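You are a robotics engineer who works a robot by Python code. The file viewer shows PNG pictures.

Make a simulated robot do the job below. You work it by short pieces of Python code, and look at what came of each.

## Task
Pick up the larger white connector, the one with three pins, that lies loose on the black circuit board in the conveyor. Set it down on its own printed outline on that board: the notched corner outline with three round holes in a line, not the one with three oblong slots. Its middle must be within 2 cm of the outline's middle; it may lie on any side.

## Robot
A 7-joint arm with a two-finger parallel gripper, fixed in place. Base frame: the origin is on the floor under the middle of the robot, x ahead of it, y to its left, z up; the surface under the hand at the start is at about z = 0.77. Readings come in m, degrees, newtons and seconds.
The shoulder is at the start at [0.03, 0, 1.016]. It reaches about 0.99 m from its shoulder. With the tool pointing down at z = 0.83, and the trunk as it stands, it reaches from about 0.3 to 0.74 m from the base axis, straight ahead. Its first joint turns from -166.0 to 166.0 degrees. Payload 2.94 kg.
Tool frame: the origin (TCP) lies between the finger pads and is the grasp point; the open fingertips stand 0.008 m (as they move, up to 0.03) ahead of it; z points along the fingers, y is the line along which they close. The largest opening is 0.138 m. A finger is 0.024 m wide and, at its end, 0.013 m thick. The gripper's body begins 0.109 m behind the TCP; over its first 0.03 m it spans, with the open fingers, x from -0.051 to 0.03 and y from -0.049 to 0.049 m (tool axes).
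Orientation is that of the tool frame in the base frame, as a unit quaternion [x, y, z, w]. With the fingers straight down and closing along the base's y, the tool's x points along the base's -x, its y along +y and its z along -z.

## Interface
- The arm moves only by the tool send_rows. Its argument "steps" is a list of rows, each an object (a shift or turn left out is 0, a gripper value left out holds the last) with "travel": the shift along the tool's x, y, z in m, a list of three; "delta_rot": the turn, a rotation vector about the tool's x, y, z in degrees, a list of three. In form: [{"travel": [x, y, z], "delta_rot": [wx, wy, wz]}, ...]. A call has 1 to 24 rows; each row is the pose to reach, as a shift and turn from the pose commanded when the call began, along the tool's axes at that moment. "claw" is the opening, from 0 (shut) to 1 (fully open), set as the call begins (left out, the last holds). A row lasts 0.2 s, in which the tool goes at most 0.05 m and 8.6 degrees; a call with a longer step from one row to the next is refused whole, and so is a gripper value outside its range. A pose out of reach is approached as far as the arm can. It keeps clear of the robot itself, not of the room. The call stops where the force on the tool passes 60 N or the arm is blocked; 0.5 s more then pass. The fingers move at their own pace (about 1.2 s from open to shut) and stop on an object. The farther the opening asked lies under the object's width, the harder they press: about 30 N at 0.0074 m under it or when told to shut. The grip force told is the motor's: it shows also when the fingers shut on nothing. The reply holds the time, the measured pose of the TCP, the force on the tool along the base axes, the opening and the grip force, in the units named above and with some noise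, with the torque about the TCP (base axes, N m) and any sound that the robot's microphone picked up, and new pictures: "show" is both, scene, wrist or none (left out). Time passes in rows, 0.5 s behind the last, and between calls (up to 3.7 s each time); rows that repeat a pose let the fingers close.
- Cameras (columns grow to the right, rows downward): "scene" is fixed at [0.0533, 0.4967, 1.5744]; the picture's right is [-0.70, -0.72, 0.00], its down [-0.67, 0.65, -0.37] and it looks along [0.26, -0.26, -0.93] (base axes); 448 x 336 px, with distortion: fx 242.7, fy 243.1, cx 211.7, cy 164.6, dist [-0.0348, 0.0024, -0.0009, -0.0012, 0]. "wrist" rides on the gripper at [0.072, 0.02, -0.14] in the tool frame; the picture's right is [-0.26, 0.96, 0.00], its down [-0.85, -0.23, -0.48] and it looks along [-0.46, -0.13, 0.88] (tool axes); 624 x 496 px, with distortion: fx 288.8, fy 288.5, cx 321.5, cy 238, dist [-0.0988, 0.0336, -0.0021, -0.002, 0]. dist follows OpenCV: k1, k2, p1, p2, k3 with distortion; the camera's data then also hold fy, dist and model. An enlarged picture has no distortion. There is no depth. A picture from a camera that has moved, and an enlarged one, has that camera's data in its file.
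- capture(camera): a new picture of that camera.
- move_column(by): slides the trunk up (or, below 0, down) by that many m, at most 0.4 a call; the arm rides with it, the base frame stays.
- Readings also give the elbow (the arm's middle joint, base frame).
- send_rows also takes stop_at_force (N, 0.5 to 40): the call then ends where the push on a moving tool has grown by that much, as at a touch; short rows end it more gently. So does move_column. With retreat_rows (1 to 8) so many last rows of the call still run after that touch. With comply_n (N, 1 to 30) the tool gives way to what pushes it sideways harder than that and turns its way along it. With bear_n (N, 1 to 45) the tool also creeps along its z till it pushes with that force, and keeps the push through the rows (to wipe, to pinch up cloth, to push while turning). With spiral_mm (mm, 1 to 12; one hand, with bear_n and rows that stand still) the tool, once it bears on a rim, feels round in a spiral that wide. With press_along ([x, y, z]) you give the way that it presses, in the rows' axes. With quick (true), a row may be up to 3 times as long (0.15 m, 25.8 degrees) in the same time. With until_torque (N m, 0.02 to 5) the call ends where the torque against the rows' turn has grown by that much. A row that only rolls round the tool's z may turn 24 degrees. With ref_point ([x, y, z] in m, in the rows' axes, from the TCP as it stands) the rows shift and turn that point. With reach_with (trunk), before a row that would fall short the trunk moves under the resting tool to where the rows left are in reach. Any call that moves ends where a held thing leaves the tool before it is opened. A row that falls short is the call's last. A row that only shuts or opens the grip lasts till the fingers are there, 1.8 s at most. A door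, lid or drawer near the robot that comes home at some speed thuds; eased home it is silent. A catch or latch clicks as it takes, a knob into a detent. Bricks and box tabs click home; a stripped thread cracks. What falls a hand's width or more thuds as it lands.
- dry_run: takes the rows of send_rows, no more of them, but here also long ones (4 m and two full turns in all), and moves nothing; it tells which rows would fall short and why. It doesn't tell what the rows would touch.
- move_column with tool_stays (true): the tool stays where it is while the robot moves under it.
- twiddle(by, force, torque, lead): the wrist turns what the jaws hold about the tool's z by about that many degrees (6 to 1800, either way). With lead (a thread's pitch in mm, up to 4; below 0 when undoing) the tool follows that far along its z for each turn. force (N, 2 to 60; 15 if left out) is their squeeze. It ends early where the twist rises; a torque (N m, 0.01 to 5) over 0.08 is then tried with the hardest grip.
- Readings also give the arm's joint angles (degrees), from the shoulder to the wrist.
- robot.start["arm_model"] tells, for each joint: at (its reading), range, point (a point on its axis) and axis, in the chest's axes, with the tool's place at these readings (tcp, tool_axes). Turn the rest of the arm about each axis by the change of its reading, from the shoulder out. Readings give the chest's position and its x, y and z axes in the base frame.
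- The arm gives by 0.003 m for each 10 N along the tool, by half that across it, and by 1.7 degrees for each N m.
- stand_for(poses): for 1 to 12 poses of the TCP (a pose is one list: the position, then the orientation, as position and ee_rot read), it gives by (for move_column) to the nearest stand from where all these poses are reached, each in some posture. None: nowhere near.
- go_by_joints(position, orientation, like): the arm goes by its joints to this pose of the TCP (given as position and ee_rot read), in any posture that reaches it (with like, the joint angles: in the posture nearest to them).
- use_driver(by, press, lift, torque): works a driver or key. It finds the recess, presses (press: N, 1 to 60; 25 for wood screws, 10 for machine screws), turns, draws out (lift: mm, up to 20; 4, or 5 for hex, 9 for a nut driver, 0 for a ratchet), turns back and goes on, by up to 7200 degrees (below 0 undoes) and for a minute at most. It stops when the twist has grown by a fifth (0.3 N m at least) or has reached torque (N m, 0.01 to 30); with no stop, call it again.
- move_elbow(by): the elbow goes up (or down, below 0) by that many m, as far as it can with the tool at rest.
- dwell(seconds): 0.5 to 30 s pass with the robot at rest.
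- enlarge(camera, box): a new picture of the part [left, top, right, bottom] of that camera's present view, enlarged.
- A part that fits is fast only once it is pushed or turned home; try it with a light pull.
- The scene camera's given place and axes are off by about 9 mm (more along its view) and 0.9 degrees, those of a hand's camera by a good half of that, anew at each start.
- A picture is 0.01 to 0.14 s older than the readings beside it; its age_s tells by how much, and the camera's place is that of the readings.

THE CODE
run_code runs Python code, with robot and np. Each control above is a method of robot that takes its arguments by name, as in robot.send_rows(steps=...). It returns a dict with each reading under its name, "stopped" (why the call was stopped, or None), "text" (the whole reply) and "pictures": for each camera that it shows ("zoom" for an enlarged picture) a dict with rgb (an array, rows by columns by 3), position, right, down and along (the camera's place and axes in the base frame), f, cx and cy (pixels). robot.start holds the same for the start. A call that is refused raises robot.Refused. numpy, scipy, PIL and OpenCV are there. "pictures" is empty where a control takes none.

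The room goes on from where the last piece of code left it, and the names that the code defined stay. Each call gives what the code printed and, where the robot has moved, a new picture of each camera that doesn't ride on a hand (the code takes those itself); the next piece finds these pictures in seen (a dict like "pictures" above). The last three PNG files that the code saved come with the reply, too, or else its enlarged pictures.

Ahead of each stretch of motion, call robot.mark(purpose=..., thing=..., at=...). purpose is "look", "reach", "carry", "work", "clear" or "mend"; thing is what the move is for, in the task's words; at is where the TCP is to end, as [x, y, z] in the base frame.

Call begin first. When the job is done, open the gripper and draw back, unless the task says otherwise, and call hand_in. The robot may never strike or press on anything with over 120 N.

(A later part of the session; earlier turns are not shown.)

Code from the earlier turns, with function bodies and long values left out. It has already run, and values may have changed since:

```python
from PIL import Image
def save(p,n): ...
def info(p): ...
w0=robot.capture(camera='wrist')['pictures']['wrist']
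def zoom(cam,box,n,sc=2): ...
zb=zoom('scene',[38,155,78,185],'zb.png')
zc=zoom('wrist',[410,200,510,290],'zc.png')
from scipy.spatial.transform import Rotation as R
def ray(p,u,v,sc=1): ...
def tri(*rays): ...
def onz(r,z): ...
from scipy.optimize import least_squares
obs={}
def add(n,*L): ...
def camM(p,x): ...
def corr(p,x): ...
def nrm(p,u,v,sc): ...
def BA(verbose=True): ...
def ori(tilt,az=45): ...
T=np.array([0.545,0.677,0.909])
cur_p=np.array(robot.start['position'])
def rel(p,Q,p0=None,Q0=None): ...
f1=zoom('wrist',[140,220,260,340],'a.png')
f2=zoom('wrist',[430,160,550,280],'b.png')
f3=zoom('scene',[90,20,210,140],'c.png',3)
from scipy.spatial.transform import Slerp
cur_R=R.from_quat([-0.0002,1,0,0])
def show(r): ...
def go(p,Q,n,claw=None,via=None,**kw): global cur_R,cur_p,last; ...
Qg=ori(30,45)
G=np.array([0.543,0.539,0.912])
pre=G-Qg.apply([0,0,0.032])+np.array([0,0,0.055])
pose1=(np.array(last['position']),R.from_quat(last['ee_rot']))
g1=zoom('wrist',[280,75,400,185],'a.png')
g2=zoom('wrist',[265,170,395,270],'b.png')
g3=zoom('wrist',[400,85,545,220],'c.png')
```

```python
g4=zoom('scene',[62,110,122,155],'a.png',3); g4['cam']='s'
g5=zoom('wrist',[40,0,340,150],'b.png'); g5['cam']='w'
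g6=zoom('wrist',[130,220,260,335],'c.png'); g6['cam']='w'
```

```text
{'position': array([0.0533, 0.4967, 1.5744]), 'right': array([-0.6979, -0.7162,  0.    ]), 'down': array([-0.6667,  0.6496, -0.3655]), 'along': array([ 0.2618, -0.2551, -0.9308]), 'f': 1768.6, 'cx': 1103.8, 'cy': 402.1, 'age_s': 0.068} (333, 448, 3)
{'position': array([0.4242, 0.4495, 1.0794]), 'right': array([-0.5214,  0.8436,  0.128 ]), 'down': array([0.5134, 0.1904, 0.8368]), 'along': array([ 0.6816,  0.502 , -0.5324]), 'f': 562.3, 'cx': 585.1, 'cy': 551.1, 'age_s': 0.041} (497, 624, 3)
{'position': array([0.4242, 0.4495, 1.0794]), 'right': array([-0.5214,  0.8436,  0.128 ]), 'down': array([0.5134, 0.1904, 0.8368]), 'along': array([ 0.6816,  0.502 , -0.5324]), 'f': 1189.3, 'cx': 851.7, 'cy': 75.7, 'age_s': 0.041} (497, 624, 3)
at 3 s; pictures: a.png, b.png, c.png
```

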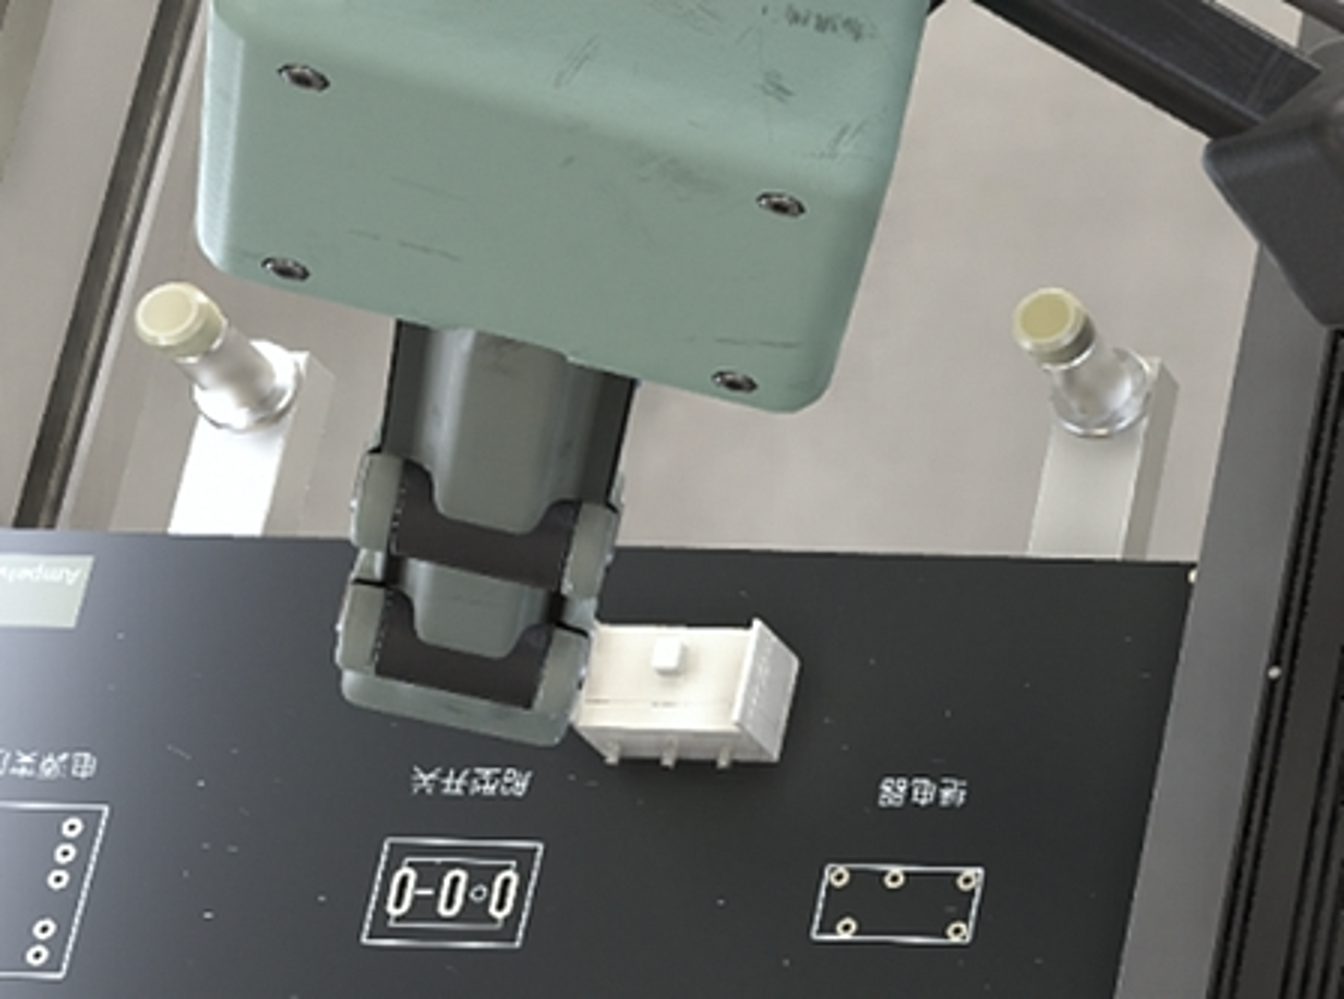

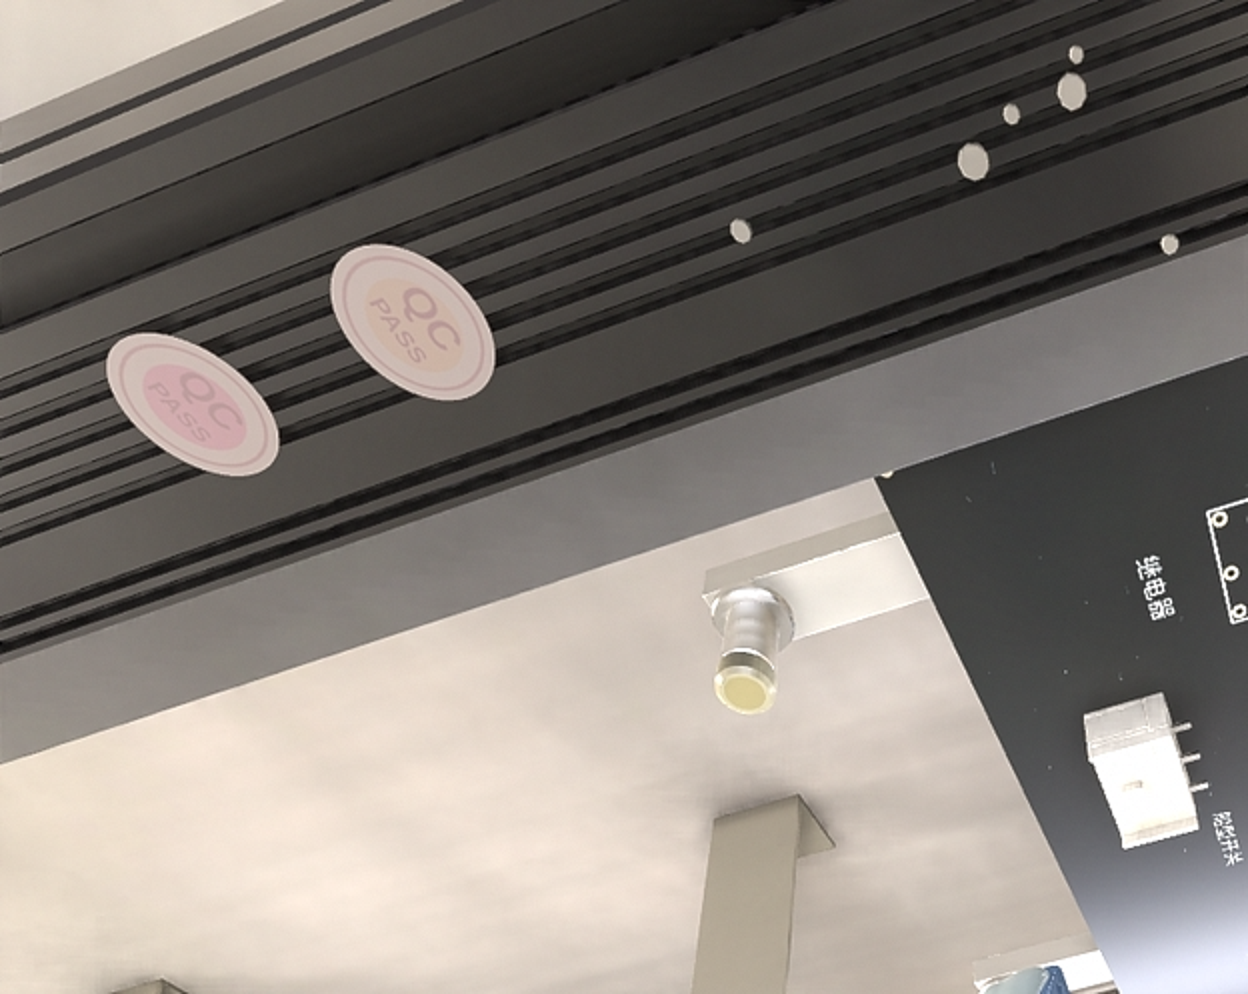

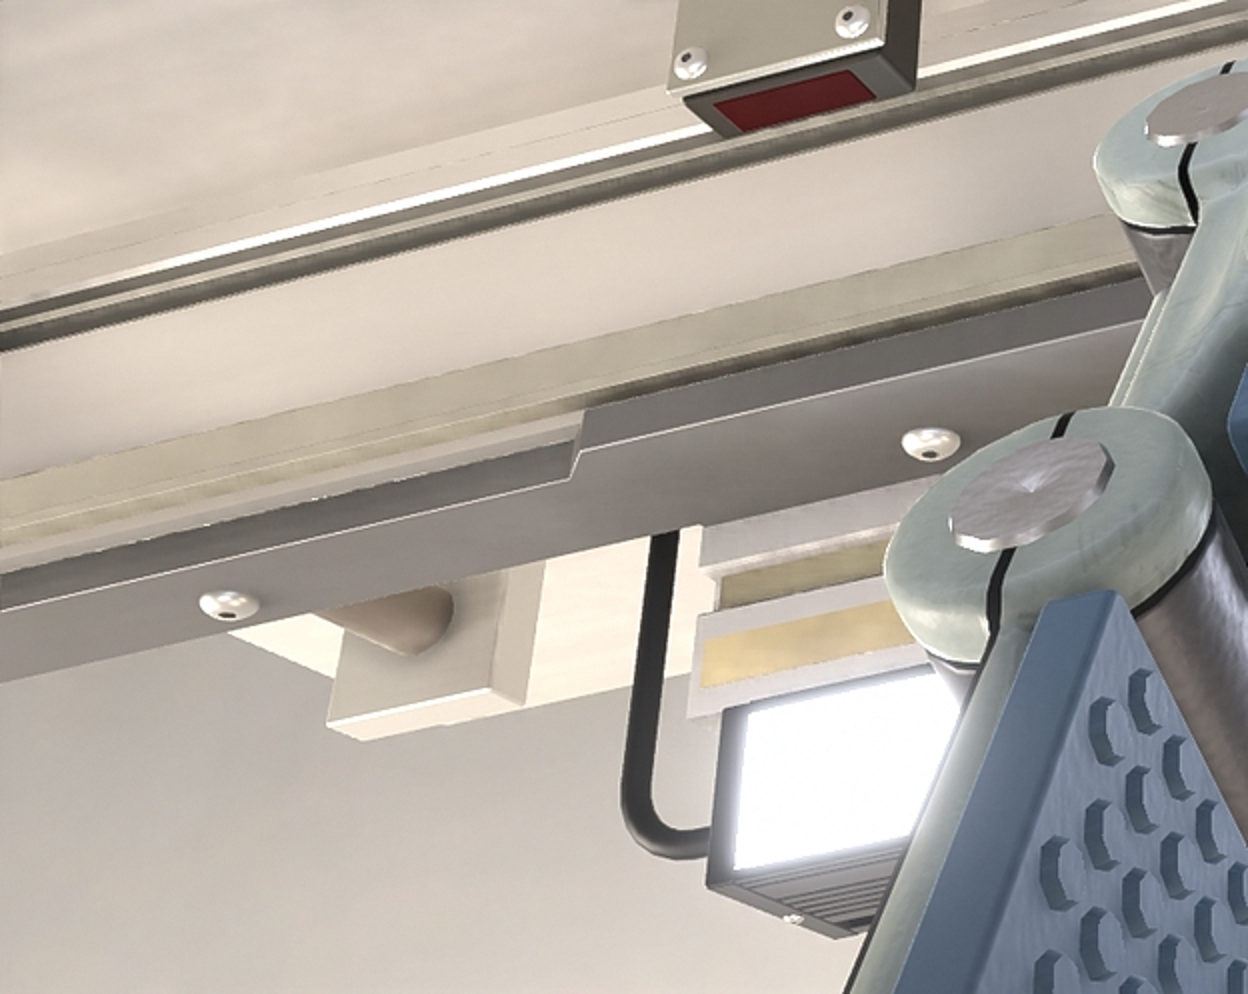

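```python
for n,uv in dict(b_TR=(564,161),b_TM=(590,281),b_TL=(608,365),b_BR=(662,130),b_BL=(694,311),b_swTR=(653,757),b_swTL=(689,908),
   pinR=(501,616),pinM=(521,684),pinL=(539,748),cFLt=(355,888),cNLt=(518,845),cFRt=(279,694),cFRb=(265,594),cNRb=(439,545)).items(): add(n,(g1,*uv,2))
for n,uv in dict(b_h1=(278,832),b_h2=(282,799),b_h3=(286,764),b_fid=(513,864),st1=(799,138),st2=(938,97)).items(): add(n,(g3,*uv,2))
add('st1',(f2,849,106,2));add('st2',(f2,912,39,2))
add('st3',(f2,1041,240,2),(g3,681,497,2));add('st4',(f2,1104,176,2),(g3,794,466,2))
add('pink',(g5,195,406,2));add('pegR',(g5,745,692,2),(g4,1048,316,3))
add('dot1',(g5,973,161,2),(zc,57,300,2));add('dot2',(g5,1072,92,2),(zc,90,235,2));add('dot3',(g5,1170,244,2),(zc,194,247,2),(g4,1274,672,3))
add('farscr1',(g6,930,447,2));add('farscr0',(g6,228,607,2));add('lampFarHi',(g6,736,868,2))
add('capP1',(g3,503,567,2),(zb,648,516,2));add('capP2',(g3,501,617,2),(zb,572,524,2))
add('b_o1',(g3,332,732,2),(zb,481,395,2));add('b_o2',(g3,315,841,2),(zb,296,388,2));add('b_o3',(g3,223,863,2),(zb,323,294,2));add('b_o4',(g3,234,756,2),(zb,507,299,2))
xc,P=BA()
def toolray(p,u,v,sc,pose):
    o,d=ray(corr(p,xc),u,v,sc); return pose[1].inv().apply(o-pose[0]),pose[1].inv().apply(d)
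def ony(r,y): o,d=r; return o+d*(y-o[1])/d[1]
def onx(r,x): o,d=r; return o+d*(x-o[0])/d[0]
pose0=(np.array(robot.start['position']),R.from_quat([-0.0002,1,0,0]))
print('open L',ony(toolray(f1,742,136,2,pose0),-0.069),ony(toolray(f1,874,390,2,pose0),-0.069))
print('open R',ony(toolray(f2,262,160,2,pose0),0.069),ony(toolray(f2,281,474,2,pose0),0.069))
print('now L',ony(toolray(g2,274,335,2,pose1),-0.02),ony(toolray(g2,377,645,2,pose1),-0.02))
print('now L x',onx(toolray(g2,274,335,2,pose1),0.012),onx(toolray(g2,377,645,2,pose1),-0.012),'R',onx(toolray(g2,870,180,2,pose1),0.012))
```

```text
cost 13.62759536585185 124 cams [-0.0042  0.0053 -0.009  -0.0078 -0.0021 -0.0188 -0.0012 -0.0006  0.0002
 -0.007  -0.008  -0.0027] board z 0.8966433531648218 0.002699379475324754
b_TR [0.5012 0.5311 0.8966] [0.0012 0.0018 0.0027]
b_TM [0.5085 0.5384 0.8966] [0.0012 0.0019 0.0027]
b_TL [0.514  0.5439 0.8966] [0.0012 0.0019 0.0027]
b_BR [0.4957 0.5365 0.8966] [0.0012 0.0018 0.0027]
b_BL [0.5068 0.5476 0.8966] [0.0012 0.0018 0.0027]
b_swTR [0.547  0.5719 0.8967] [0.0012 0.0019 0.0027]
b_swTL [0.5624 0.5874 0.8967] [0.0012 0.002  0.0027]
pinR [0.5355 0.546  0.9028] [0.0014 0.0019 0.0029]
pinM [0.5411 0.5517 0.9028] [0.0013 0.002  0.0029]
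pinL [0.5467 0.5573 0.9028] [0.0013 0.002  0.0028]
cFLt [0.5633 0.5461 0.9102] [0.0014 0.002  0.0029]
cNLt [0.5525 0.5575 0.9099] [0.0013 0.002  0.0028]
cFRt [0.5465 0.5292 0.9097] [0.0015 0.002  0.0029]
cFRb [0.5462 0.5288 0.8972] [0.0015 0.002  0.003 ]
cNRb [0.535  0.5401 0.8972] [0.0014 0.002  0.0029]
boxL [0.4675 0.2841 0.8332] [0.0043 0.0029 0.0082]
boxR [0.3683 0.1782 0.8253] [0.0031 0.003  0.0056]
dispL [0.4708 0.2615 0.8307] [0.0046 0.0033 0.0087]
dispR [0.4444 0.2305 0.8249] [0.0039 0.0033 0.0077]
swp1 [0.3662 0.3281 0.7797] [0.0025 0.002  0.0054]
swp2 [0.3382 0.2986 0.7807] [0.0025 0.0021 0.0053]
swp3 [0.3105 0.2685 0.7798] [0.0026 0.0022 0.0051]
cap1 [0.1989 0.5135 0.7751] [0.0017 0.0018 0.0038]
cap2 [0.1922 0.5062 0.7737] [0.0018 0.0018 0.0038]
cap3 [0.1807 0.4971 0.7755] [0.0018 0.0018 0.0038]
con5 [0.1704 0.3973 0.7745] [0.0022 0.0018 0.004 ]
scrA [0.3306 0.6343 0.9071] [0.001  0.0018 0.003 ]
scrB [0.3084 0.6561 0.9072] [0.001  0.0018 0.003 ]
nlampscr [0.3227 0.5916 0.9653] [0.0011 0.0018 0.0029]
post [0.2704 0.6368 0.8941] [0.0011 0.0018 0.0031]
nlampIn [0.3327 0.6047 0.9644] [0.001  0.0018 0.0029]
farscr1 [0.7682 0.5396 0.9059] [0.0025 0.0024 0.0031]
farscr0 [0.8578 0.4512 0.9057] [0.0032 0.0028 0.0033]
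b_fid [0.5409 0.731  0.8966] [0.001  0.0019 0.0027]
st1 [0.4468 0.6465 0.8971] [0.001  0.0018 0.0027]
st2 [0.4369 0.6563 0.897 ] [0.001  0.0018 0.0027]
pegL [0.6602 0.5646 0.8931] [0.0035 0.0024 0.0045]
pegR [0.5707 0.4707 0.8949] [0.0027 0.002  0.004 ]
lampFarLo [0.8024 0.5215 0.9389] [0.0045 0.0027 0.0043]
lampFarHi [0.8003 0.5229 0.963 ] [0.0023 0.0025 0.0029]
lampNearLo [0.5273 0.7934 0.9396] [0.0017 0.0026 0.0033]
pink [0.5061 0.4133 0.9646] [0.002  0.002  0.0032]
b_h1 [0.5515 0.6863 0.8967] [0.001  0.002  0.0027]
b_h2 [0.5459 0.6807 0.8966] [0.001  0.0019 0.0027]
b_h3 [0.5403 0.675  0.8966] [0.001  0.0019 0.0027]
st3 [0.4821 0.6819 0.8975] [0.001  0.0019 0.0027]
st4 [0.4724 0.6921 0.8969] [0.0009 0.0019 0.0027]
dot1 [0.4569 0.4657 0.9648] [0.0014 0.0018 0.0031]
dot2 [0.4492 0.4707 0.9646] [0.0014 0.0018 0.003 ]
dot3 [0.4541 0.4827 0.9647] [0.0013 0.0018 0.0029]
capP1 [0.4994 0.6676 0.8997] [0.001  0.0019 0.0027]
capP2 [0.5054 0.6757 0.8995] [0.001  0.0019 0.0027]
b_o1 [0.5325 0.6758 0.8966] [0.001  0.0019 0.0027]
b_o2 [0.5506 0.6939 0.8967] [0.001  0.002  0.0027]
b_o3 [0.5605 0.6841 0.8966] [0.0011 0.002  0.0027]
b_o4 [0.5423 0.6659 0.8966] [0.001  0.0019 0.0027]
open L [ 0.0111 -0.069   0.0144] [-0.0134 -0.069   0.0144]
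open R [ 0.0176  0.069  -0.0006] [-0.0047  0.069  -0.0007]
now L [ 0.0057 -0.02    0.0458] [-0.02   -0.02    0.0449]
now L x [ 0.012  -0.0163  0.0282] [-0.012  -0.0166  0.0289] R [0.012  0.0233 0.0288]
at 3 s; pictures: none, as the robot has not moved
```

```python
fing=[(f1,742,136,pose0,1,-0.069,0),(f1,874,390,pose0,-1,-0.069,0),(f2,262,160,pose0,1,0.069,0),(f2,281,474,pose0,-1,0.069,0),
      (g2,274,335,pose1,1,-0.02,1),(g2,377,645,pose1,-1,-0.02,1),(g2,870,180,pose1,1,0.02,1)]
# nominal camera in tool frame
C0=np.array([w0['right'],w0['down'],w0['along']]).T
Ct=pose0[1].inv().as_matrix()@C0; ot=pose0[1].inv().apply(w0['position']-pose0[0]); print(ot,Ct.T)
ptool=dict(position=ot,right=Ct[:,0],down=Ct[:,1],along=Ct[:,2],cam='w')
def BA2():
    names=list(obs); N={n:[nrm(*o) for o in obs[n]] for n in names}
    FN=[nrm(p,u,v,2) for p,u,v,*_ in fing]
    def f(x):
        r=list(x[:3]/0.006)+list(x[3:6]/np.radians(0.6))+list(x[6:9]/0.0035)+list(x[9:12]/np.radians(0.35))
        hw,zo,z1,dy=x[13:17]; r+=[(hw-0.0115)/0.0007,(zo-0.0075)/0.001,(z1-0.028)/0.003,dy/0.0007]
        c0,C=camM(ptool,x)
        for (p,u,v,pose,sx,y,k),m in zip(fing,FN):
            c=C.T@(np.array([sx*hw,y+np.sign(y)*dy,(zo,z1)[k]])-c0); r+=list((c[:2]/c[2]-m)/0.002)
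        cache={}
        for i,n in enumerate(names):
            X=x[17+3*i:20+3*i]
            for o,m in zip(obs[n],N[n]):
                k=id(o[0])
                if k not in cache: cache[k]=camM(o[0],x)
                c0,C=cache[k]; c=C.T@(X-c0)
                r+=list((c[:2]/c[2]-m)/np.hypot(0.6/o[0]['f'],0.0004))
            if n.startswith('b_'): r.append((X[2]-x[12])/0.0002)
        return np.array(r)
    X0=[P[n] if n in P else tri(*[ray(*o) for o in obs[n]])[0] for n in names]
    s=least_squares(f,np.r_[xc[:13],0.0115,0.008,0.028,0,np.ravel(X0)],x_scale='jac')
    sd=np.sqrt(np.diag(np.linalg.inv(s.jac.T@s.jac)))
    print('cost',s.cost,s.x[:17],sd[:17],s.fun[:30])
    return s.x[:17],{n:s.x[17+3*i:20+3*i] for i,n in enumerate(names)}
xc,P=BA2()
U=np.array([1,1,0])/2**.5;V=np.array([-1,1,0])/2**.5;Z=np.array([0,0,1.])
uvz=lambda X:np.array([X@U,X@V,X[2]])
for n in ['pinR','pinM','pinL','cFLt','cNLt','cFRt','cFRb','cNRb','b_h2','b_o1','b_o2','b_o3','b_o4','capP1','capP2','dot3','nlampIn','nlampscr','lampFarHi','b_fid','con5']: print(n,P[n],uvz(P[n]))
```

```text
[ 0.0734  0.0206 -0.14  ] [[-0.2625  0.9649  0.0002]
 [-0.8488 -0.2308 -0.4758]
 [-0.4591 -0.1251  0.8796]]
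cost 23.9995902577459 [-0.0017  0.0016 -0.0115 -0.0072 -0.0039 -0.0188 -0.0042  0.0025 -0.0021
 -0.0084 -0.0066 -0.0025  0.9003  0.012   0.0064  0.0277  0.0005] [0.0014 0.0014 0.0011 0.0018 0.0022 0.0012 0.0003 0.0005 0.0007 0.0015
 0.0015 0.0011 0.0007 0.0001 0.0008 0.0011 0.0002] [-0.2813  0.2613 -1.9204 -0.6915 -0.3729 -1.7906 -1.2082  0.71   -0.6035
 -1.3822 -1.0859 -0.4167  0.7572 -1.0708 -0.0938  0.7174  0.0898 -0.5296
  0.4033 -0.0319 -0.2867  0.6719 -0.5304  0.3797 -0.6954  0.0408 -0.2855
 -0.5006  0.6971  0.1324]
pinR [0.5373 0.5433 0.9064] [0.7641 0.0043 0.9064]
pinM [0.5429 0.549  0.9064] [0.7721 0.0044 0.9064]
pinL [0.5485 0.5547 0.9063] [0.7801 0.0044 0.9063]
cFLt [0.5652 0.5435 0.9137] [ 0.7839 -0.0153  0.9137]
cNLt [0.5543 0.5549 0.9134] [0.7843 0.0005 0.9134]
cFRt [0.5483 0.5265 0.9132] [ 0.76   -0.0154  0.9132]
cFRb [0.548  0.5261 0.9008] [ 0.7595 -0.0155  0.9008]
cNRb [0.5367 0.5374 0.9007] [0.7596 0.0005 0.9007]
b_h2 [0.5476 0.6783 0.9003] [0.8668 0.0924 0.9003]
b_o1 [0.5342 0.6734 0.9003] [0.8539 0.0984 0.9003]
b_o2 [0.5523 0.6915 0.9003] [0.8795 0.0984 0.9003]
b_o3 [0.5623 0.6817 0.9003] [0.8796 0.0845 0.9003]
b_o4 [0.544  0.6635 0.9003] [0.8538 0.0844 0.9003]
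capP1 [0.5011 0.6651 0.9033] [0.8246 0.1159 0.9033]
capP2 [0.5071 0.6732 0.9031] [0.8346 0.1175 0.9031]
dot3 [0.4558 0.4799 0.9679] [0.6617 0.017  0.9679]
nlampIn [0.3341 0.6019 0.9677] [0.6618 0.1894 0.9677]
nlampscr [0.324  0.5888 0.9686] [0.6454 0.1872 0.9686]
lampFarHi [0.8029 0.5205 0.9666] [ 0.9358 -0.1997  0.9666]
b_fid [0.5426 0.7286 0.9003] [0.8989 0.1316 0.9003]
con5 [0.172  0.3944 0.7772] [0.4005 0.1573 0.7772]
at 3 s; pictures: none, as the robot has not moved
```

```python
Qg=ori(33,45)
corner=0.7660*U-0.0055*V+0.9018*Z
pg=corner-Qg.apply([0.012,0,0.030]); print(pg,uvz(pg),uvz(cur_p))
robot.mark(purpose='reach',thing='larger white connector with three pins',at=[float(a) for a in pg])
r=go(pg,Qg,8,via=pg+np.array([0,0,0.03]))
pose2=(np.array(last['position']),R.from_quat(last['ee_rot']))
h1=zoom('wrist',[265,160,395,265],'a.png');h1['cam']='w'
h2=zoom('scene',[70,105,140,160],'b.png',3);h2['cam']='s'
```

```text
[0.5411 0.5333 0.9335] [ 0.7597 -0.0055  0.9335] [ 0.7491 -0.0028  0.9947]
clock: 5.1
position: [0.5404, 0.5318, 0.9354]
ee_rot: [-0.367, 0.886, 0.107, 0.263]
ft_force: [-0.3, 0.7, 0.6]
wrist_torque: [0.0, 0.0, 0.03]
grip_width: 0.0399
grasp_force: 0.0
joint angles: [-41.5, 39.8, 8.3, 74.1, -11.2, 33.7, 8.9]
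elbow: [0.2155, 0.1732, 1.2687]
joints allow a turn about the tool's z of: [200.0, -210.0]
trunk travel left (down, up): [-0.237, 0.217]
chest position: [-0.0008, 0.0001, 1.0161]
chest axes: [[1.0, 0.0, 0.0], [0.0, 1.0, 0.0], [0.0, 0.0, 1.0]]
{'position': array([0.4305, 0.452 , 1.0126]), 'right': array([-0.526 ,  0.8388,  0.1411]), 'down': array([0.4819, 0.1572, 0.8619]), 'along': array([ 0.7008,  0.5213, -0.4869]), 'f': 1348.7, 'cx': 270.8, 'cy': 369.0, 'age_s': 0.027} (497, 624, 3)
{'position': array([0.0533, 0.4967, 1.5744]), 'right': array([-0.6979, -0.7162,  0.    ]), 'down': array([-0.6667,  0.6496, -0.3655]), 'along': array([ 0.2618, -0.2551, -0.9308]), 'f': 1454.8, 'cx': 868.7, 'cy': 360.3, 'age_s': 0.055} (333, 448, 3)
at 5 s; pictures: scene, a.png, b.png
```

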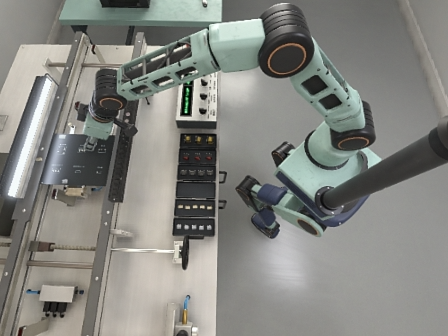

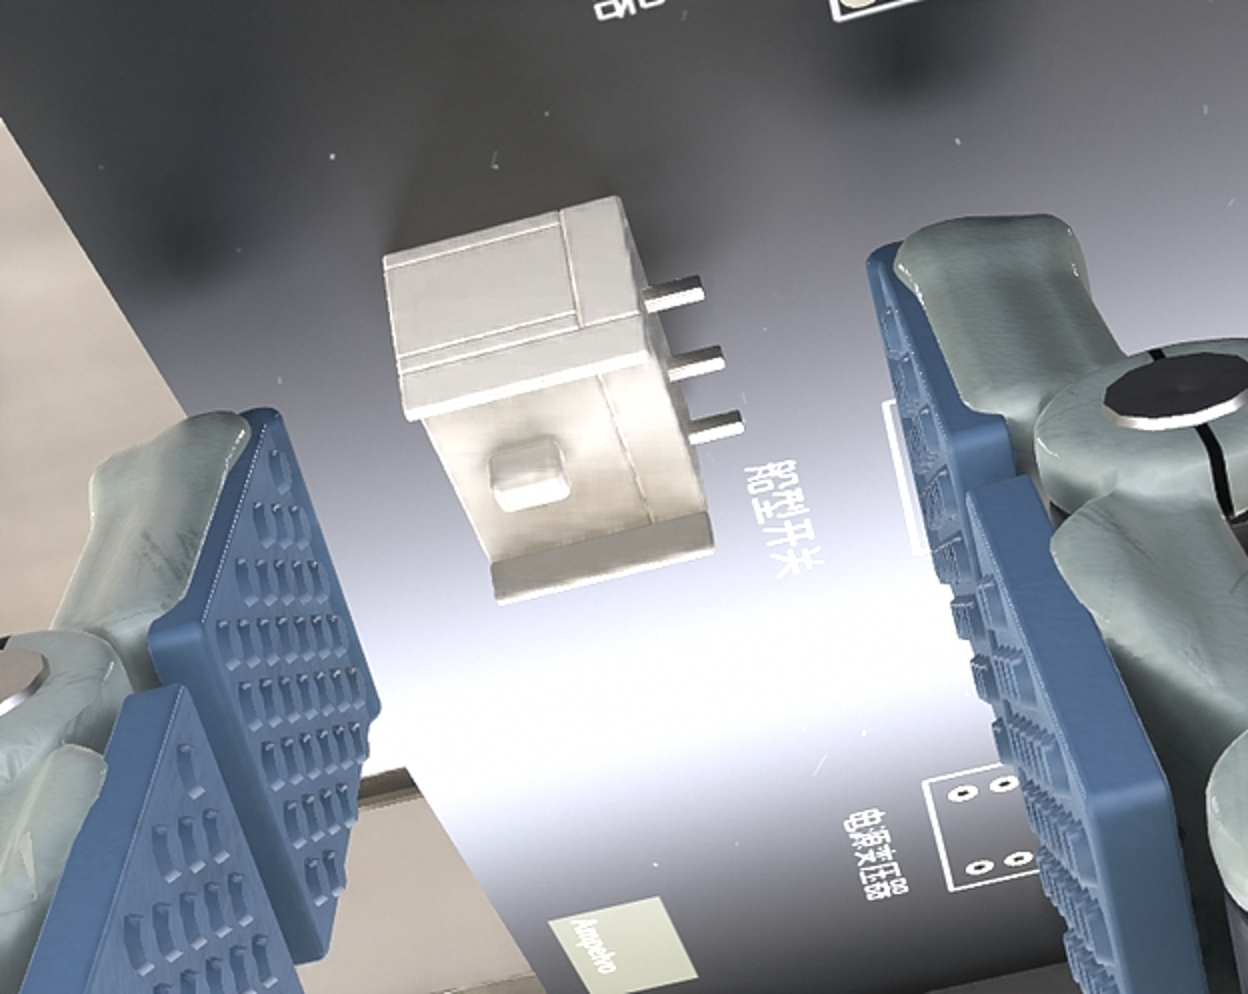

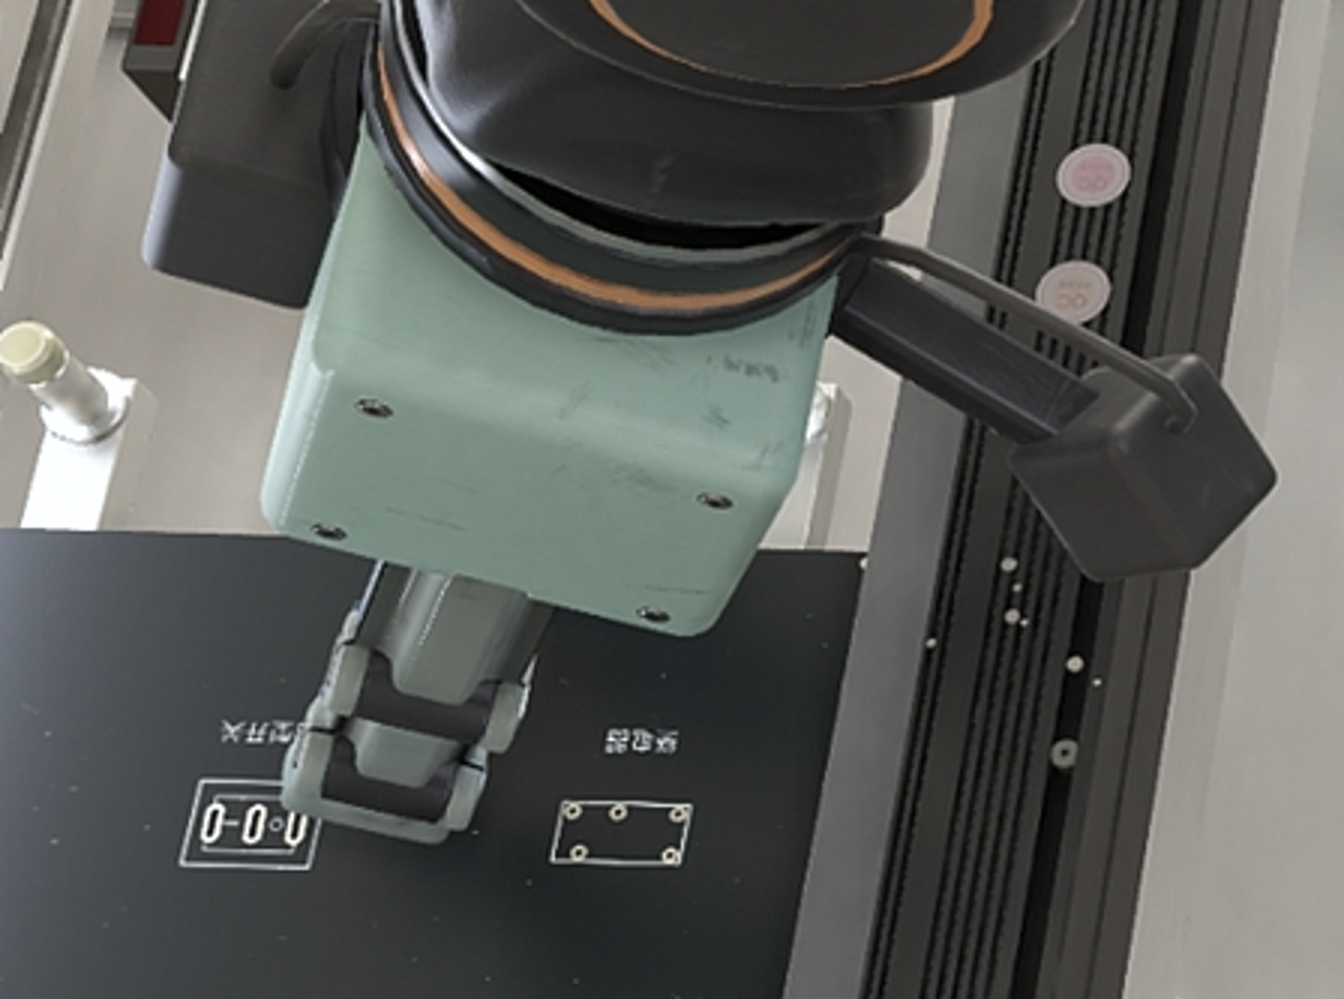

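```python
r=robot.capture(camera='wrist');print(r['text']);info(r['pictures']['wrist'])
for n,uv in dict(pinR=(703,288),pinM=(723,356),pinL=(742,420),cFLt=(499,604),cNLt=(714,551),cFRt=(406,420),cFRb=(383,257),cNRb=(619,196)).items(): add(n,(h1,*uv,2))
add('b_t1',(h1,963,793,2),(g2,858,351,2));add('b_t2',(h1,979,867,2),(g2,880,441,2));add('b_lab',(h1,661,897,2),(g2,594,458,2),(zc,916,798,2))
xc,P=BA2()
for n in ['pinR','pinM','pinL','cFLt','cNLt','cFRt','cFRb','cNRb']: print(n,uvz(P[n]),pose2[1].inv().apply(P[n]-pose2[0]),cur_R.inv().apply(P[n]-cur_p))
print('expected cam',cur_p+cur_R.apply(ot),pose2[0]+pose2[1].apply(ot))
```

```text
taken
{'position': array([0.4305, 0.452 , 1.0126]), 'right': array([-0.526 ,  0.8388,  0.1411]), 'down': array([0.4819, 0.1572, 0.8619]), 'along': array([ 0.7008,  0.5213, -0.4869]), 'f': 288.8, 'cx': 321.5, 'cy': 238.0, 'fy': 288.5, 'dist': array([-0.0988,  0.0336, -0.0021, -0.002 ,  0.    ]), 'model': 'radial', 'age_s': 0.027} (496, 624, 3)
cost 66.77527595801634 [-0.0032  0.0026 -0.0124 -0.0041 -0.0007 -0.0187 -0.0033  0.0029 -0.0041
 -0.0099 -0.011  -0.0051  0.9027  0.0121  0.0051  0.0265  0.0008] [0.0013 0.0014 0.001  0.0018 0.0021 0.0011 0.0003 0.0005 0.0007 0.0013
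 0.0014 0.0009 0.0006 0.0001 0.0008 0.0011 0.0002] [-0.5274  0.4346 -2.0728 -0.3916 -0.0632 -1.7824 -0.9542  0.8296 -1.1758
 -1.6174 -1.8086 -0.8288  0.8326 -2.4127 -0.4843  1.0854  0.2227 -1.0667
  0.4624 -0.6533 -0.5666  1.1656 -0.7941  0.9434 -1.1744 -0.0768 -0.7658
 -0.6796  1.0404  0.0245]
pinR [0.7623 0.004  0.9085] [0.0112 0.0102 0.0248] [0.0115 0.0095 0.0223]
pinM [0.7705 0.004  0.9082] [0.0045 0.0102 0.0295] [0.0048 0.0095 0.027 ]
pinL [0.7785 0.004  0.9081] [-0.0022  0.0102  0.0339] [-0.0019  0.0095  0.0315]
cFLt [ 0.782  -0.0156  0.9161] [-0.0094 -0.0094  0.0292] [-0.0092 -0.0101  0.0267]
cNLt [0.7824 0.0001 0.9157] [-0.0096  0.0063  0.0297] [-0.0093  0.0056  0.0273]
cFRt [ 0.7576 -0.0156  0.9164] [ 0.0109 -0.0094  0.0157] [ 0.0112 -0.0101  0.0132]
cFRb [ 0.7576 -0.0157  0.9032] [ 0.018  -0.0095  0.0267] [ 0.0183 -0.0102  0.0242]
cNRb [0.7576 0.0002 0.9032] [0.018  0.0064 0.0266] [0.0183 0.0057 0.0242]
expected cam [0.4291 0.4505 1.0109] [0.4281 0.4493 1.0128]
at 5 s; pictures: none, as the robot has not moved
```

```python
ot=np.array([0.072,0.02,-0.14]);ptool['position']=ot
def key(p): return tuple(np.round(p['position'],4))
def BA3():
    names=list(obs); N={n:[nrm(*o) for o in obs[n]] for n in names}
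    FN=[nrm(p,u,v,2) for p,u,v,*_ in fing]
    keys=sorted({key(o[0]) for n in names for o in obs[n] if o[0]['cam']=='w'}); b=17+6*len(keys)
    def cam(p,x):
        c0,C=camM(p,x)
        if p['cam']=='w':
            j=17+6*keys.index(key(p)); c0=c0+x[j:j+3]; C=R.from_rotvec(x[j+3:j+6]).as_matrix()@C
        return c0,C
    def f(x):
        r=list(x[:3]/np.array([0.006,0.006,0.01]))+list(x[3:6]/np.radians(0.6))+list(x[6:9]/0.0035)+list(x[9:12]/np.radians(0.35))
        hw,zo,z1,dy=x[13:17]; r+=[(hw-0.012)/0.0005,(zo-0.0075)/0.0007,(z1-0.028)/0.002,dy/0.0007]
        for j in range(len(keys)): r+=list(x[17+6*j:20+6*j]/0.0008)+list(x[20+6*j:23+6*j]/0.0015)
        c0,C=camM(ptool,x)
        for (p,u,v,pose,sx,y,k),m in zip(fing,FN):
            c=C.T@(np.array([sx*hw,y+np.sign(y)*dy,(zo,z1)[k]])-c0); r+=list((c[:2]/c[2]-m)/0.002)
        cache={}
        for i,n in enumerate(names):
            X=x[b+3*i:b+3+3*i]
            for o,m in zip(obs[n],N[n]):
                k=key(o[0])
                if k not in cache: cache[k]=cam(o[0],x)
                c0,C=cache[k]; c=C.T@(X-c0)
                r+=list((c[:2]/c[2]-m)/np.hypot(0.6/o[0]['f'],0.0004))
            if n.startswith('b_'): r.append((X[2]-x[12])/0.0002)
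        return np.array(r)
    X0=[P[n] if n in P else tri(*[ray(*o) for o in obs[n]])[0] for n in names]
    s=least_squares(f,np.r_[xc[:17],np.zeros(b-17),np.ravel(X0)],x_scale='jac')
    print('cost',s.cost,s.x[:17]);print(keys,s.x[17:b].reshape(-1,6))
    return s.x[:b],{n:s.x[b+3*i:b+3+3*i] for i,n in enumerate(names)},cam
xc,P,camf=BA3()
c0,C=camf(h1,xc);t0,Ctt=camM(ptool,xc)
Rt=C@Ctt.T; pt=c0-Rt@t0
print('tcp',pt,uvz(pt),'cmd',uvz(cur_p))
for n in ['pinR','pinM','pinL','cFLt','cNLt','cFRt','cFRb','cNRb','b_o1','b_o3']: print(n,uvz(P[n]),Rt.T@(P[n]-pt))
print('corner now',uvz(pt+Rt@np.array([0.012,0,xc[15]])),'board',xc[12])
```

```text
cost 22.001422313099646 [-0.0033  0.0025 -0.0104 -0.0083 -0.0016 -0.017  -0.0036  0.0012 -0.0009
 -0.0057 -0.0087 -0.0008  0.8985  0.012   0.0074  0.0284  0.0002]
[(np.float64(0.2656), np.float64(0.4015), np.float64(1.3014)), (np.float64(0.4242), np.float64(0.4495), np.float64(1.0794)), (np.float64(0.4305), np.float64(0.452), np.float64(1.0126))] [[ 0.0005 -0.      0.0001  0.0001 -0.0009  0.0006]
 [-0.0003 -0.0004  0.0004  0.     -0.0001 -0.0007]
 [-0.0002  0.0003 -0.0005 -0.0004  0.0007 -0.0002]]
tcp [0.5412 0.5345 0.9339] [ 0.7607 -0.0047  0.9339] cmd [ 0.7597 -0.0055  0.9335]
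pinR [0.7638 0.0048 0.9044] [0.0135 0.0095 0.0264]
pinM [0.772  0.0047 0.904 ] [0.0067 0.0095 0.0312]
pinL [0.7801 0.0047 0.9039] [0.     0.0095 0.0358]
cFLt [ 0.7836 -0.015   0.9117] [-0.0072 -0.0102  0.0312]
cNLt [0.7841 0.0007 0.9114] [-0.0073  0.0055  0.0316]
cFRt [ 0.759  -0.0149  0.9122] [ 0.0132 -0.0101  0.0173]
cFRb [ 0.759 -0.015  0.899] [ 0.0204 -0.0102  0.0284]
cNRb [0.759  0.001  0.8991] [0.0203 0.0057 0.0283]
b_o1 [0.8536 0.0985 0.8984] [-0.0586  0.1034  0.0801]
b_o3 [0.8793 0.0845 0.8984] [-0.0801  0.0895  0.0941]
corner now [ 0.7661 -0.0048  0.9035] board 0.8984546203524392
at 5 s; pictures: none, as the robot has not moved
```

```python
pg=cur_p+0.0022*U-0.0028*Z-0.0003*V
robot.mark(purpose='reach',thing='larger white connector with three pins',at=[float(a) for a in pg])
r=go(pg,Qg,1)
r=robot.send_rows(steps=[{}],claw=0.016/0.138);show(r)
h3=zoom('wrist',[265,160,395,265],'a.png');h3['cam']='w'
```

```text
clock: 5.5
position: [0.5418, 0.5334, 0.9313]
ee_rot: [-0.367, 0.886, 0.107, 0.262]
ft_force: [0.6, -0.1, 0.8]
wrist_torque: [0.02, -0.02, 0.02]
grip_width: 0.0399
grasp_force: 0.1
joint angles: [-41.6, 40.4, 8.3, 73.6, -11.3, 33.7, 8.9]
elbow: [0.2184, 0.1755, 1.2692]
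joints allow a turn about the tool's z of: [200.0, -210.0]
trunk travel left (down, up): [-0.237, 0.217]
chest position: [-0.0008, 0.0001, 1.0161]
chest axes: [[1.0, 0.0, -0.0001], [0.0, 1.0, -0.0001], [0.0001, 0.0001, 1.0]]
clock: 6.6
position: [0.5422, 0.5337, 0.9319]
ee_rot: [-0.367, 0.886, 0.107, 0.263]
ft_force: [0.5, -0.1, 0.0]
mean force: [0.16, -0.05, 0.56]
wrist_torque: [-0.02, 0.0, 0.03]
grip_width: 0.0201
grasp_force: 11.5
joint angles: [-41.5, 40.4, 8.3, 73.7, -11.3, 33.6, 8.9]
elbow: [0.2212, 0.1749, 1.2661]
joints allow a turn about the tool's z of: [200.0, -210.0]
trunk travel left (down, up): [-0.237, 0.217]
chest position: [-0.0008, 0.0001, 1.0161]
chest axes: [[1.0, 0.0, 0.0], [0.0, 1.0, 0.0], [0.0, 0.0, 1.0]]
{'position': array([0.4316, 0.4522, 1.0086]), 'right': array([-0.5273,  0.8381,  0.1397]), 'down': array([0.4819, 0.1596, 0.8616]), 'along': array([ 0.6998,  0.5215, -0.488 ]), 'f': 1348.7, 'cx': 270.8, 'cy': 369.0, 'age_s': 0.038} (497, 624, 3)
at 7 s; pictures: scene, a.png
```

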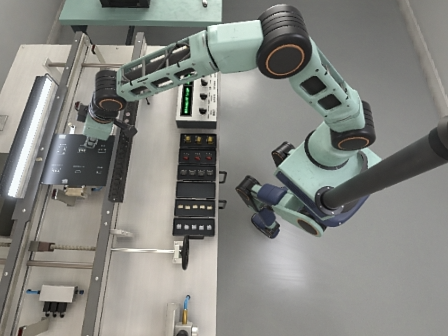

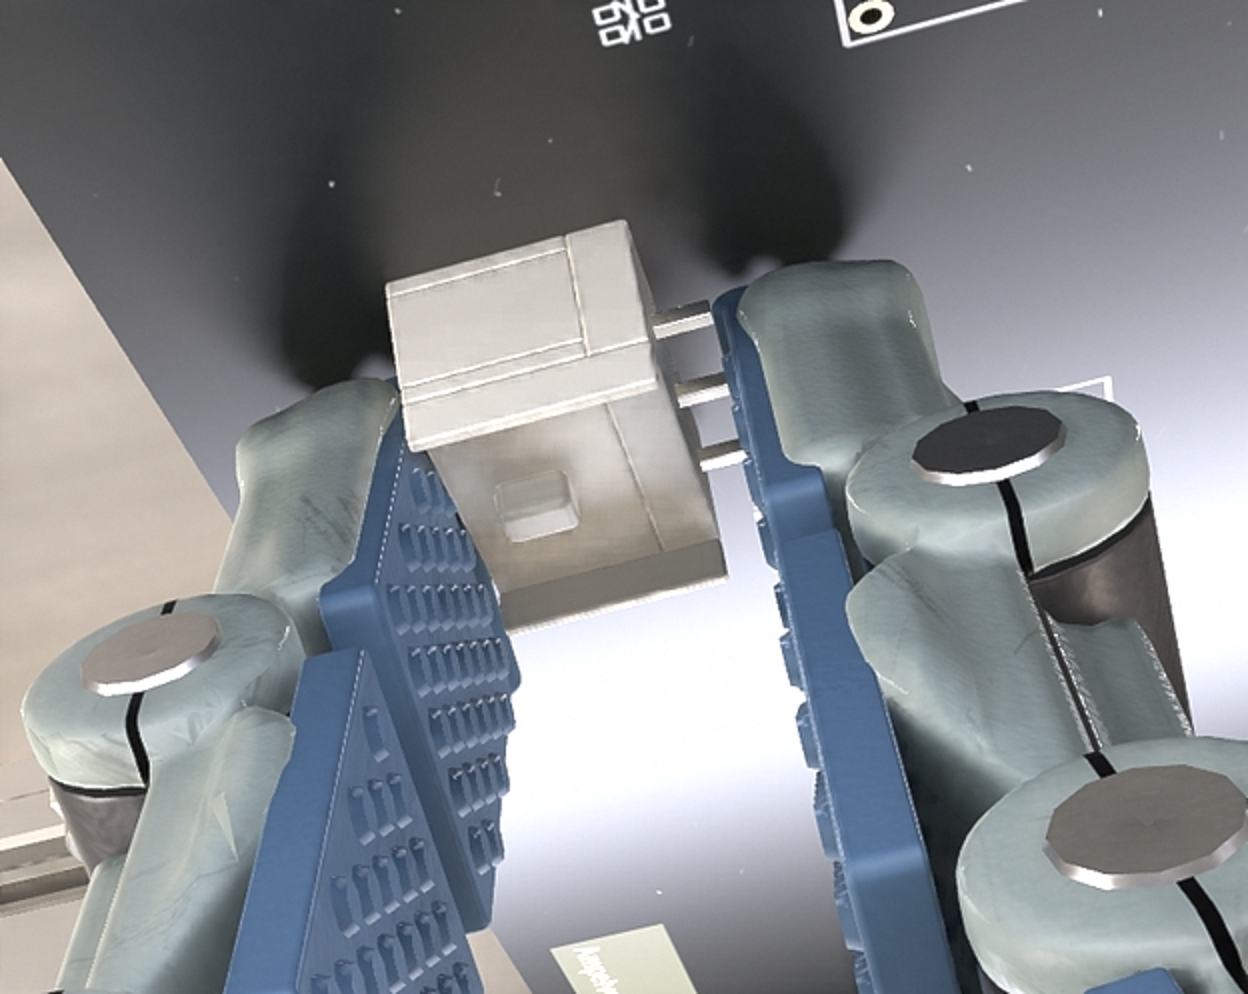

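```python
robot.mark(purpose='carry',thing='larger white connector with three pins',at=[float(a) for a in pg+0.05*Z])
r=robot.move_column(by=0.05);show(r)
cur_p=pg+0.05*Z
h4=zoom('wrist',[265,160,395,265],'a.png');h4['cam']='w'
cen=(P['cFLt']+P['cNRb'])/2; oc=sum(P[n] for n in('b_o1','b_o2','b_o3','b_o4'))/4
sh=oc-cen; sh[2]=0; sh-=0.0005*V
pp=pg+sh; print(uvz(cen),uvz(oc),pp,uvz(pp))
print(robot.dry_run(steps=[rel(pp+0.03*Z,Qg),rel(pp+0.008*Z,Qg),rel(pp-0.002*Z,Qg)])['text'])
```

```text
clock: 7.8
position: [0.5422, 0.5341, 0.9805]
ee_rot: [-0.367, 0.886, 0.108, 0.263]
ft_force: [-0.2, 0.1, -0.9]
wrist_torque: [-0.02, 0.0, -0.01]
grip_width: 0.0201
grasp_force: 12.1
joint angles: [-41.5, 40.4, 8.3, 73.8, -11.3, 33.5, 9.0]
elbow: [0.2182, 0.1777, 1.3188]
trunk travel left (down, up): [-0.287, 0.167]
chest position: [0.0002, 0.0006, 1.0668]
chest axes: [[1.0, 0.0, 0.0], [0.0, 1.0, 0.0], [0.0, 0.0, 1.0]]
{'position': array([0.4317, 0.4518, 1.0587]), 'right': array([-0.5264,  0.8382,  0.1425]), 'down': array([0.4829, 0.1568, 0.8615]), 'along': array([ 0.6998,  0.5223, -0.4873]), 'f': 1348.7, 'cx': 270.8, 'cy': 369.0, 'age_s': 0.02} (497, 624, 3)
[ 0.7713 -0.007   0.9054] [0.8664 0.0915 0.8985] [0.5407 0.6712 0.9307] [0.857  0.0923 0.9307]
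every row is in reach
at 8 s; pictures: scene, a.png
```

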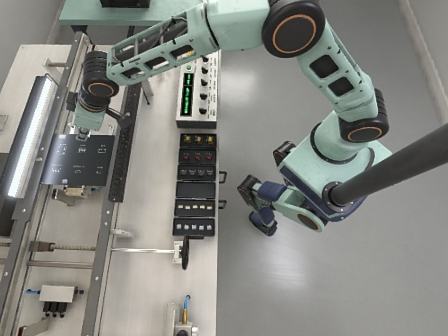

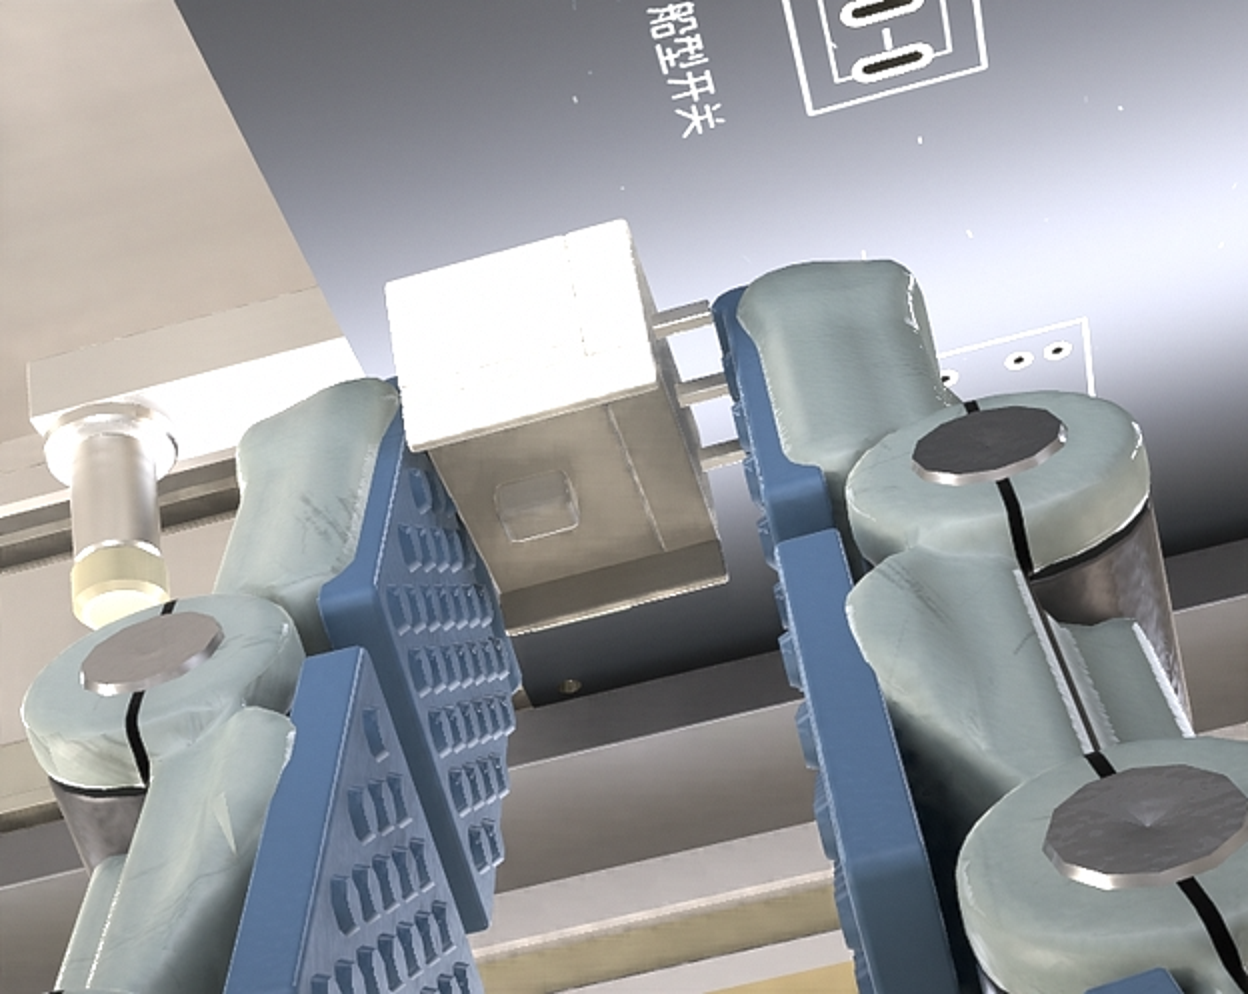

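```python
robot.mark(purpose='carry',thing='larger white connector with three pins',at=[float(a) for a in pp])
r=go(pp+0.007*Z,Qg,11,via=pp+0.042*Z-0.008*U-0.008*V)
if not r['stopped'] and r['grip_width']>0.019 and np.linalg.norm(np.array(r['position'])-cur_p)<0.005:
    r=go(pp-0.001*Z,Qg,4,stop_at_force=2.5)
h5=zoom('wrist',[255,140,415,275],'a.png');h5['cam']='w'
```

```text
clock: 10.3
position: [0.5398, 0.6714, 0.9376]
ee_rot: [-0.368, 0.885, 0.108, 0.263]
ft_force: [0.4, -0.4, -0.4]
wrist_torque: [-0.03, 0.01, 0.02]
grip_width: 0.0197
grasp_force: 11.2
joint angles: [-53.0, 66.7, 5.7, 30.9, -13.2, 50.1, 14.2]
elbow: [0.2351, 0.2794, 1.1759]
joints allow a turn about the tool's z of: [170.0, -190.0]
trunk travel left (down, up): [-0.287, 0.167]
chest position: [0.0002, 0.0005, 1.0668]
chest axes: [[1.0, 0.0, 0.0001], [0.0, 1.0, 0.0001], [-0.0001, -0.0001, 1.0]]
clock: 11.3
position: [0.5399, 0.6711, 0.9322]
ee_rot: [-0.368, 0.885, 0.109, 0.264]
ft_force: [0.7, 0.2, 1.8]
wrist_torque: [0.04, 0.02, 0.04]
grip_width: 0.0197
grasp_force: 11.0
joint angles: [-53.0, 66.9, 5.6, 31.8, -13.3, 49.0, 14.5]
elbow: [0.2336, 0.2768, 1.1775]
joints allow a turn about the tool's z of: [170.0, -190.0]
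trunk travel left (down, up): [-0.287, 0.167]
chest position: [0.0001, 0.0004, 1.0669]
chest axes: [[1.0, 0.0, 0.0002], [0.0, 1.0, 0.0003], [-0.0002, -0.0003, 1.0]]
{'position': array([0.4273, 0.5898, 1.0085]), 'right': array([-0.5266,  0.838 ,  0.1431]), 'down': array([0.4793, 0.1536, 0.8642]), 'along': array([ 0.7021,  0.5236, -0.4825]), 'f': 1041.3, 'cx': 260.9, 'cy': 360.8, 'age_s': 0.02} (497, 624, 3)
at 11 s; pictures: scene, a.png
```

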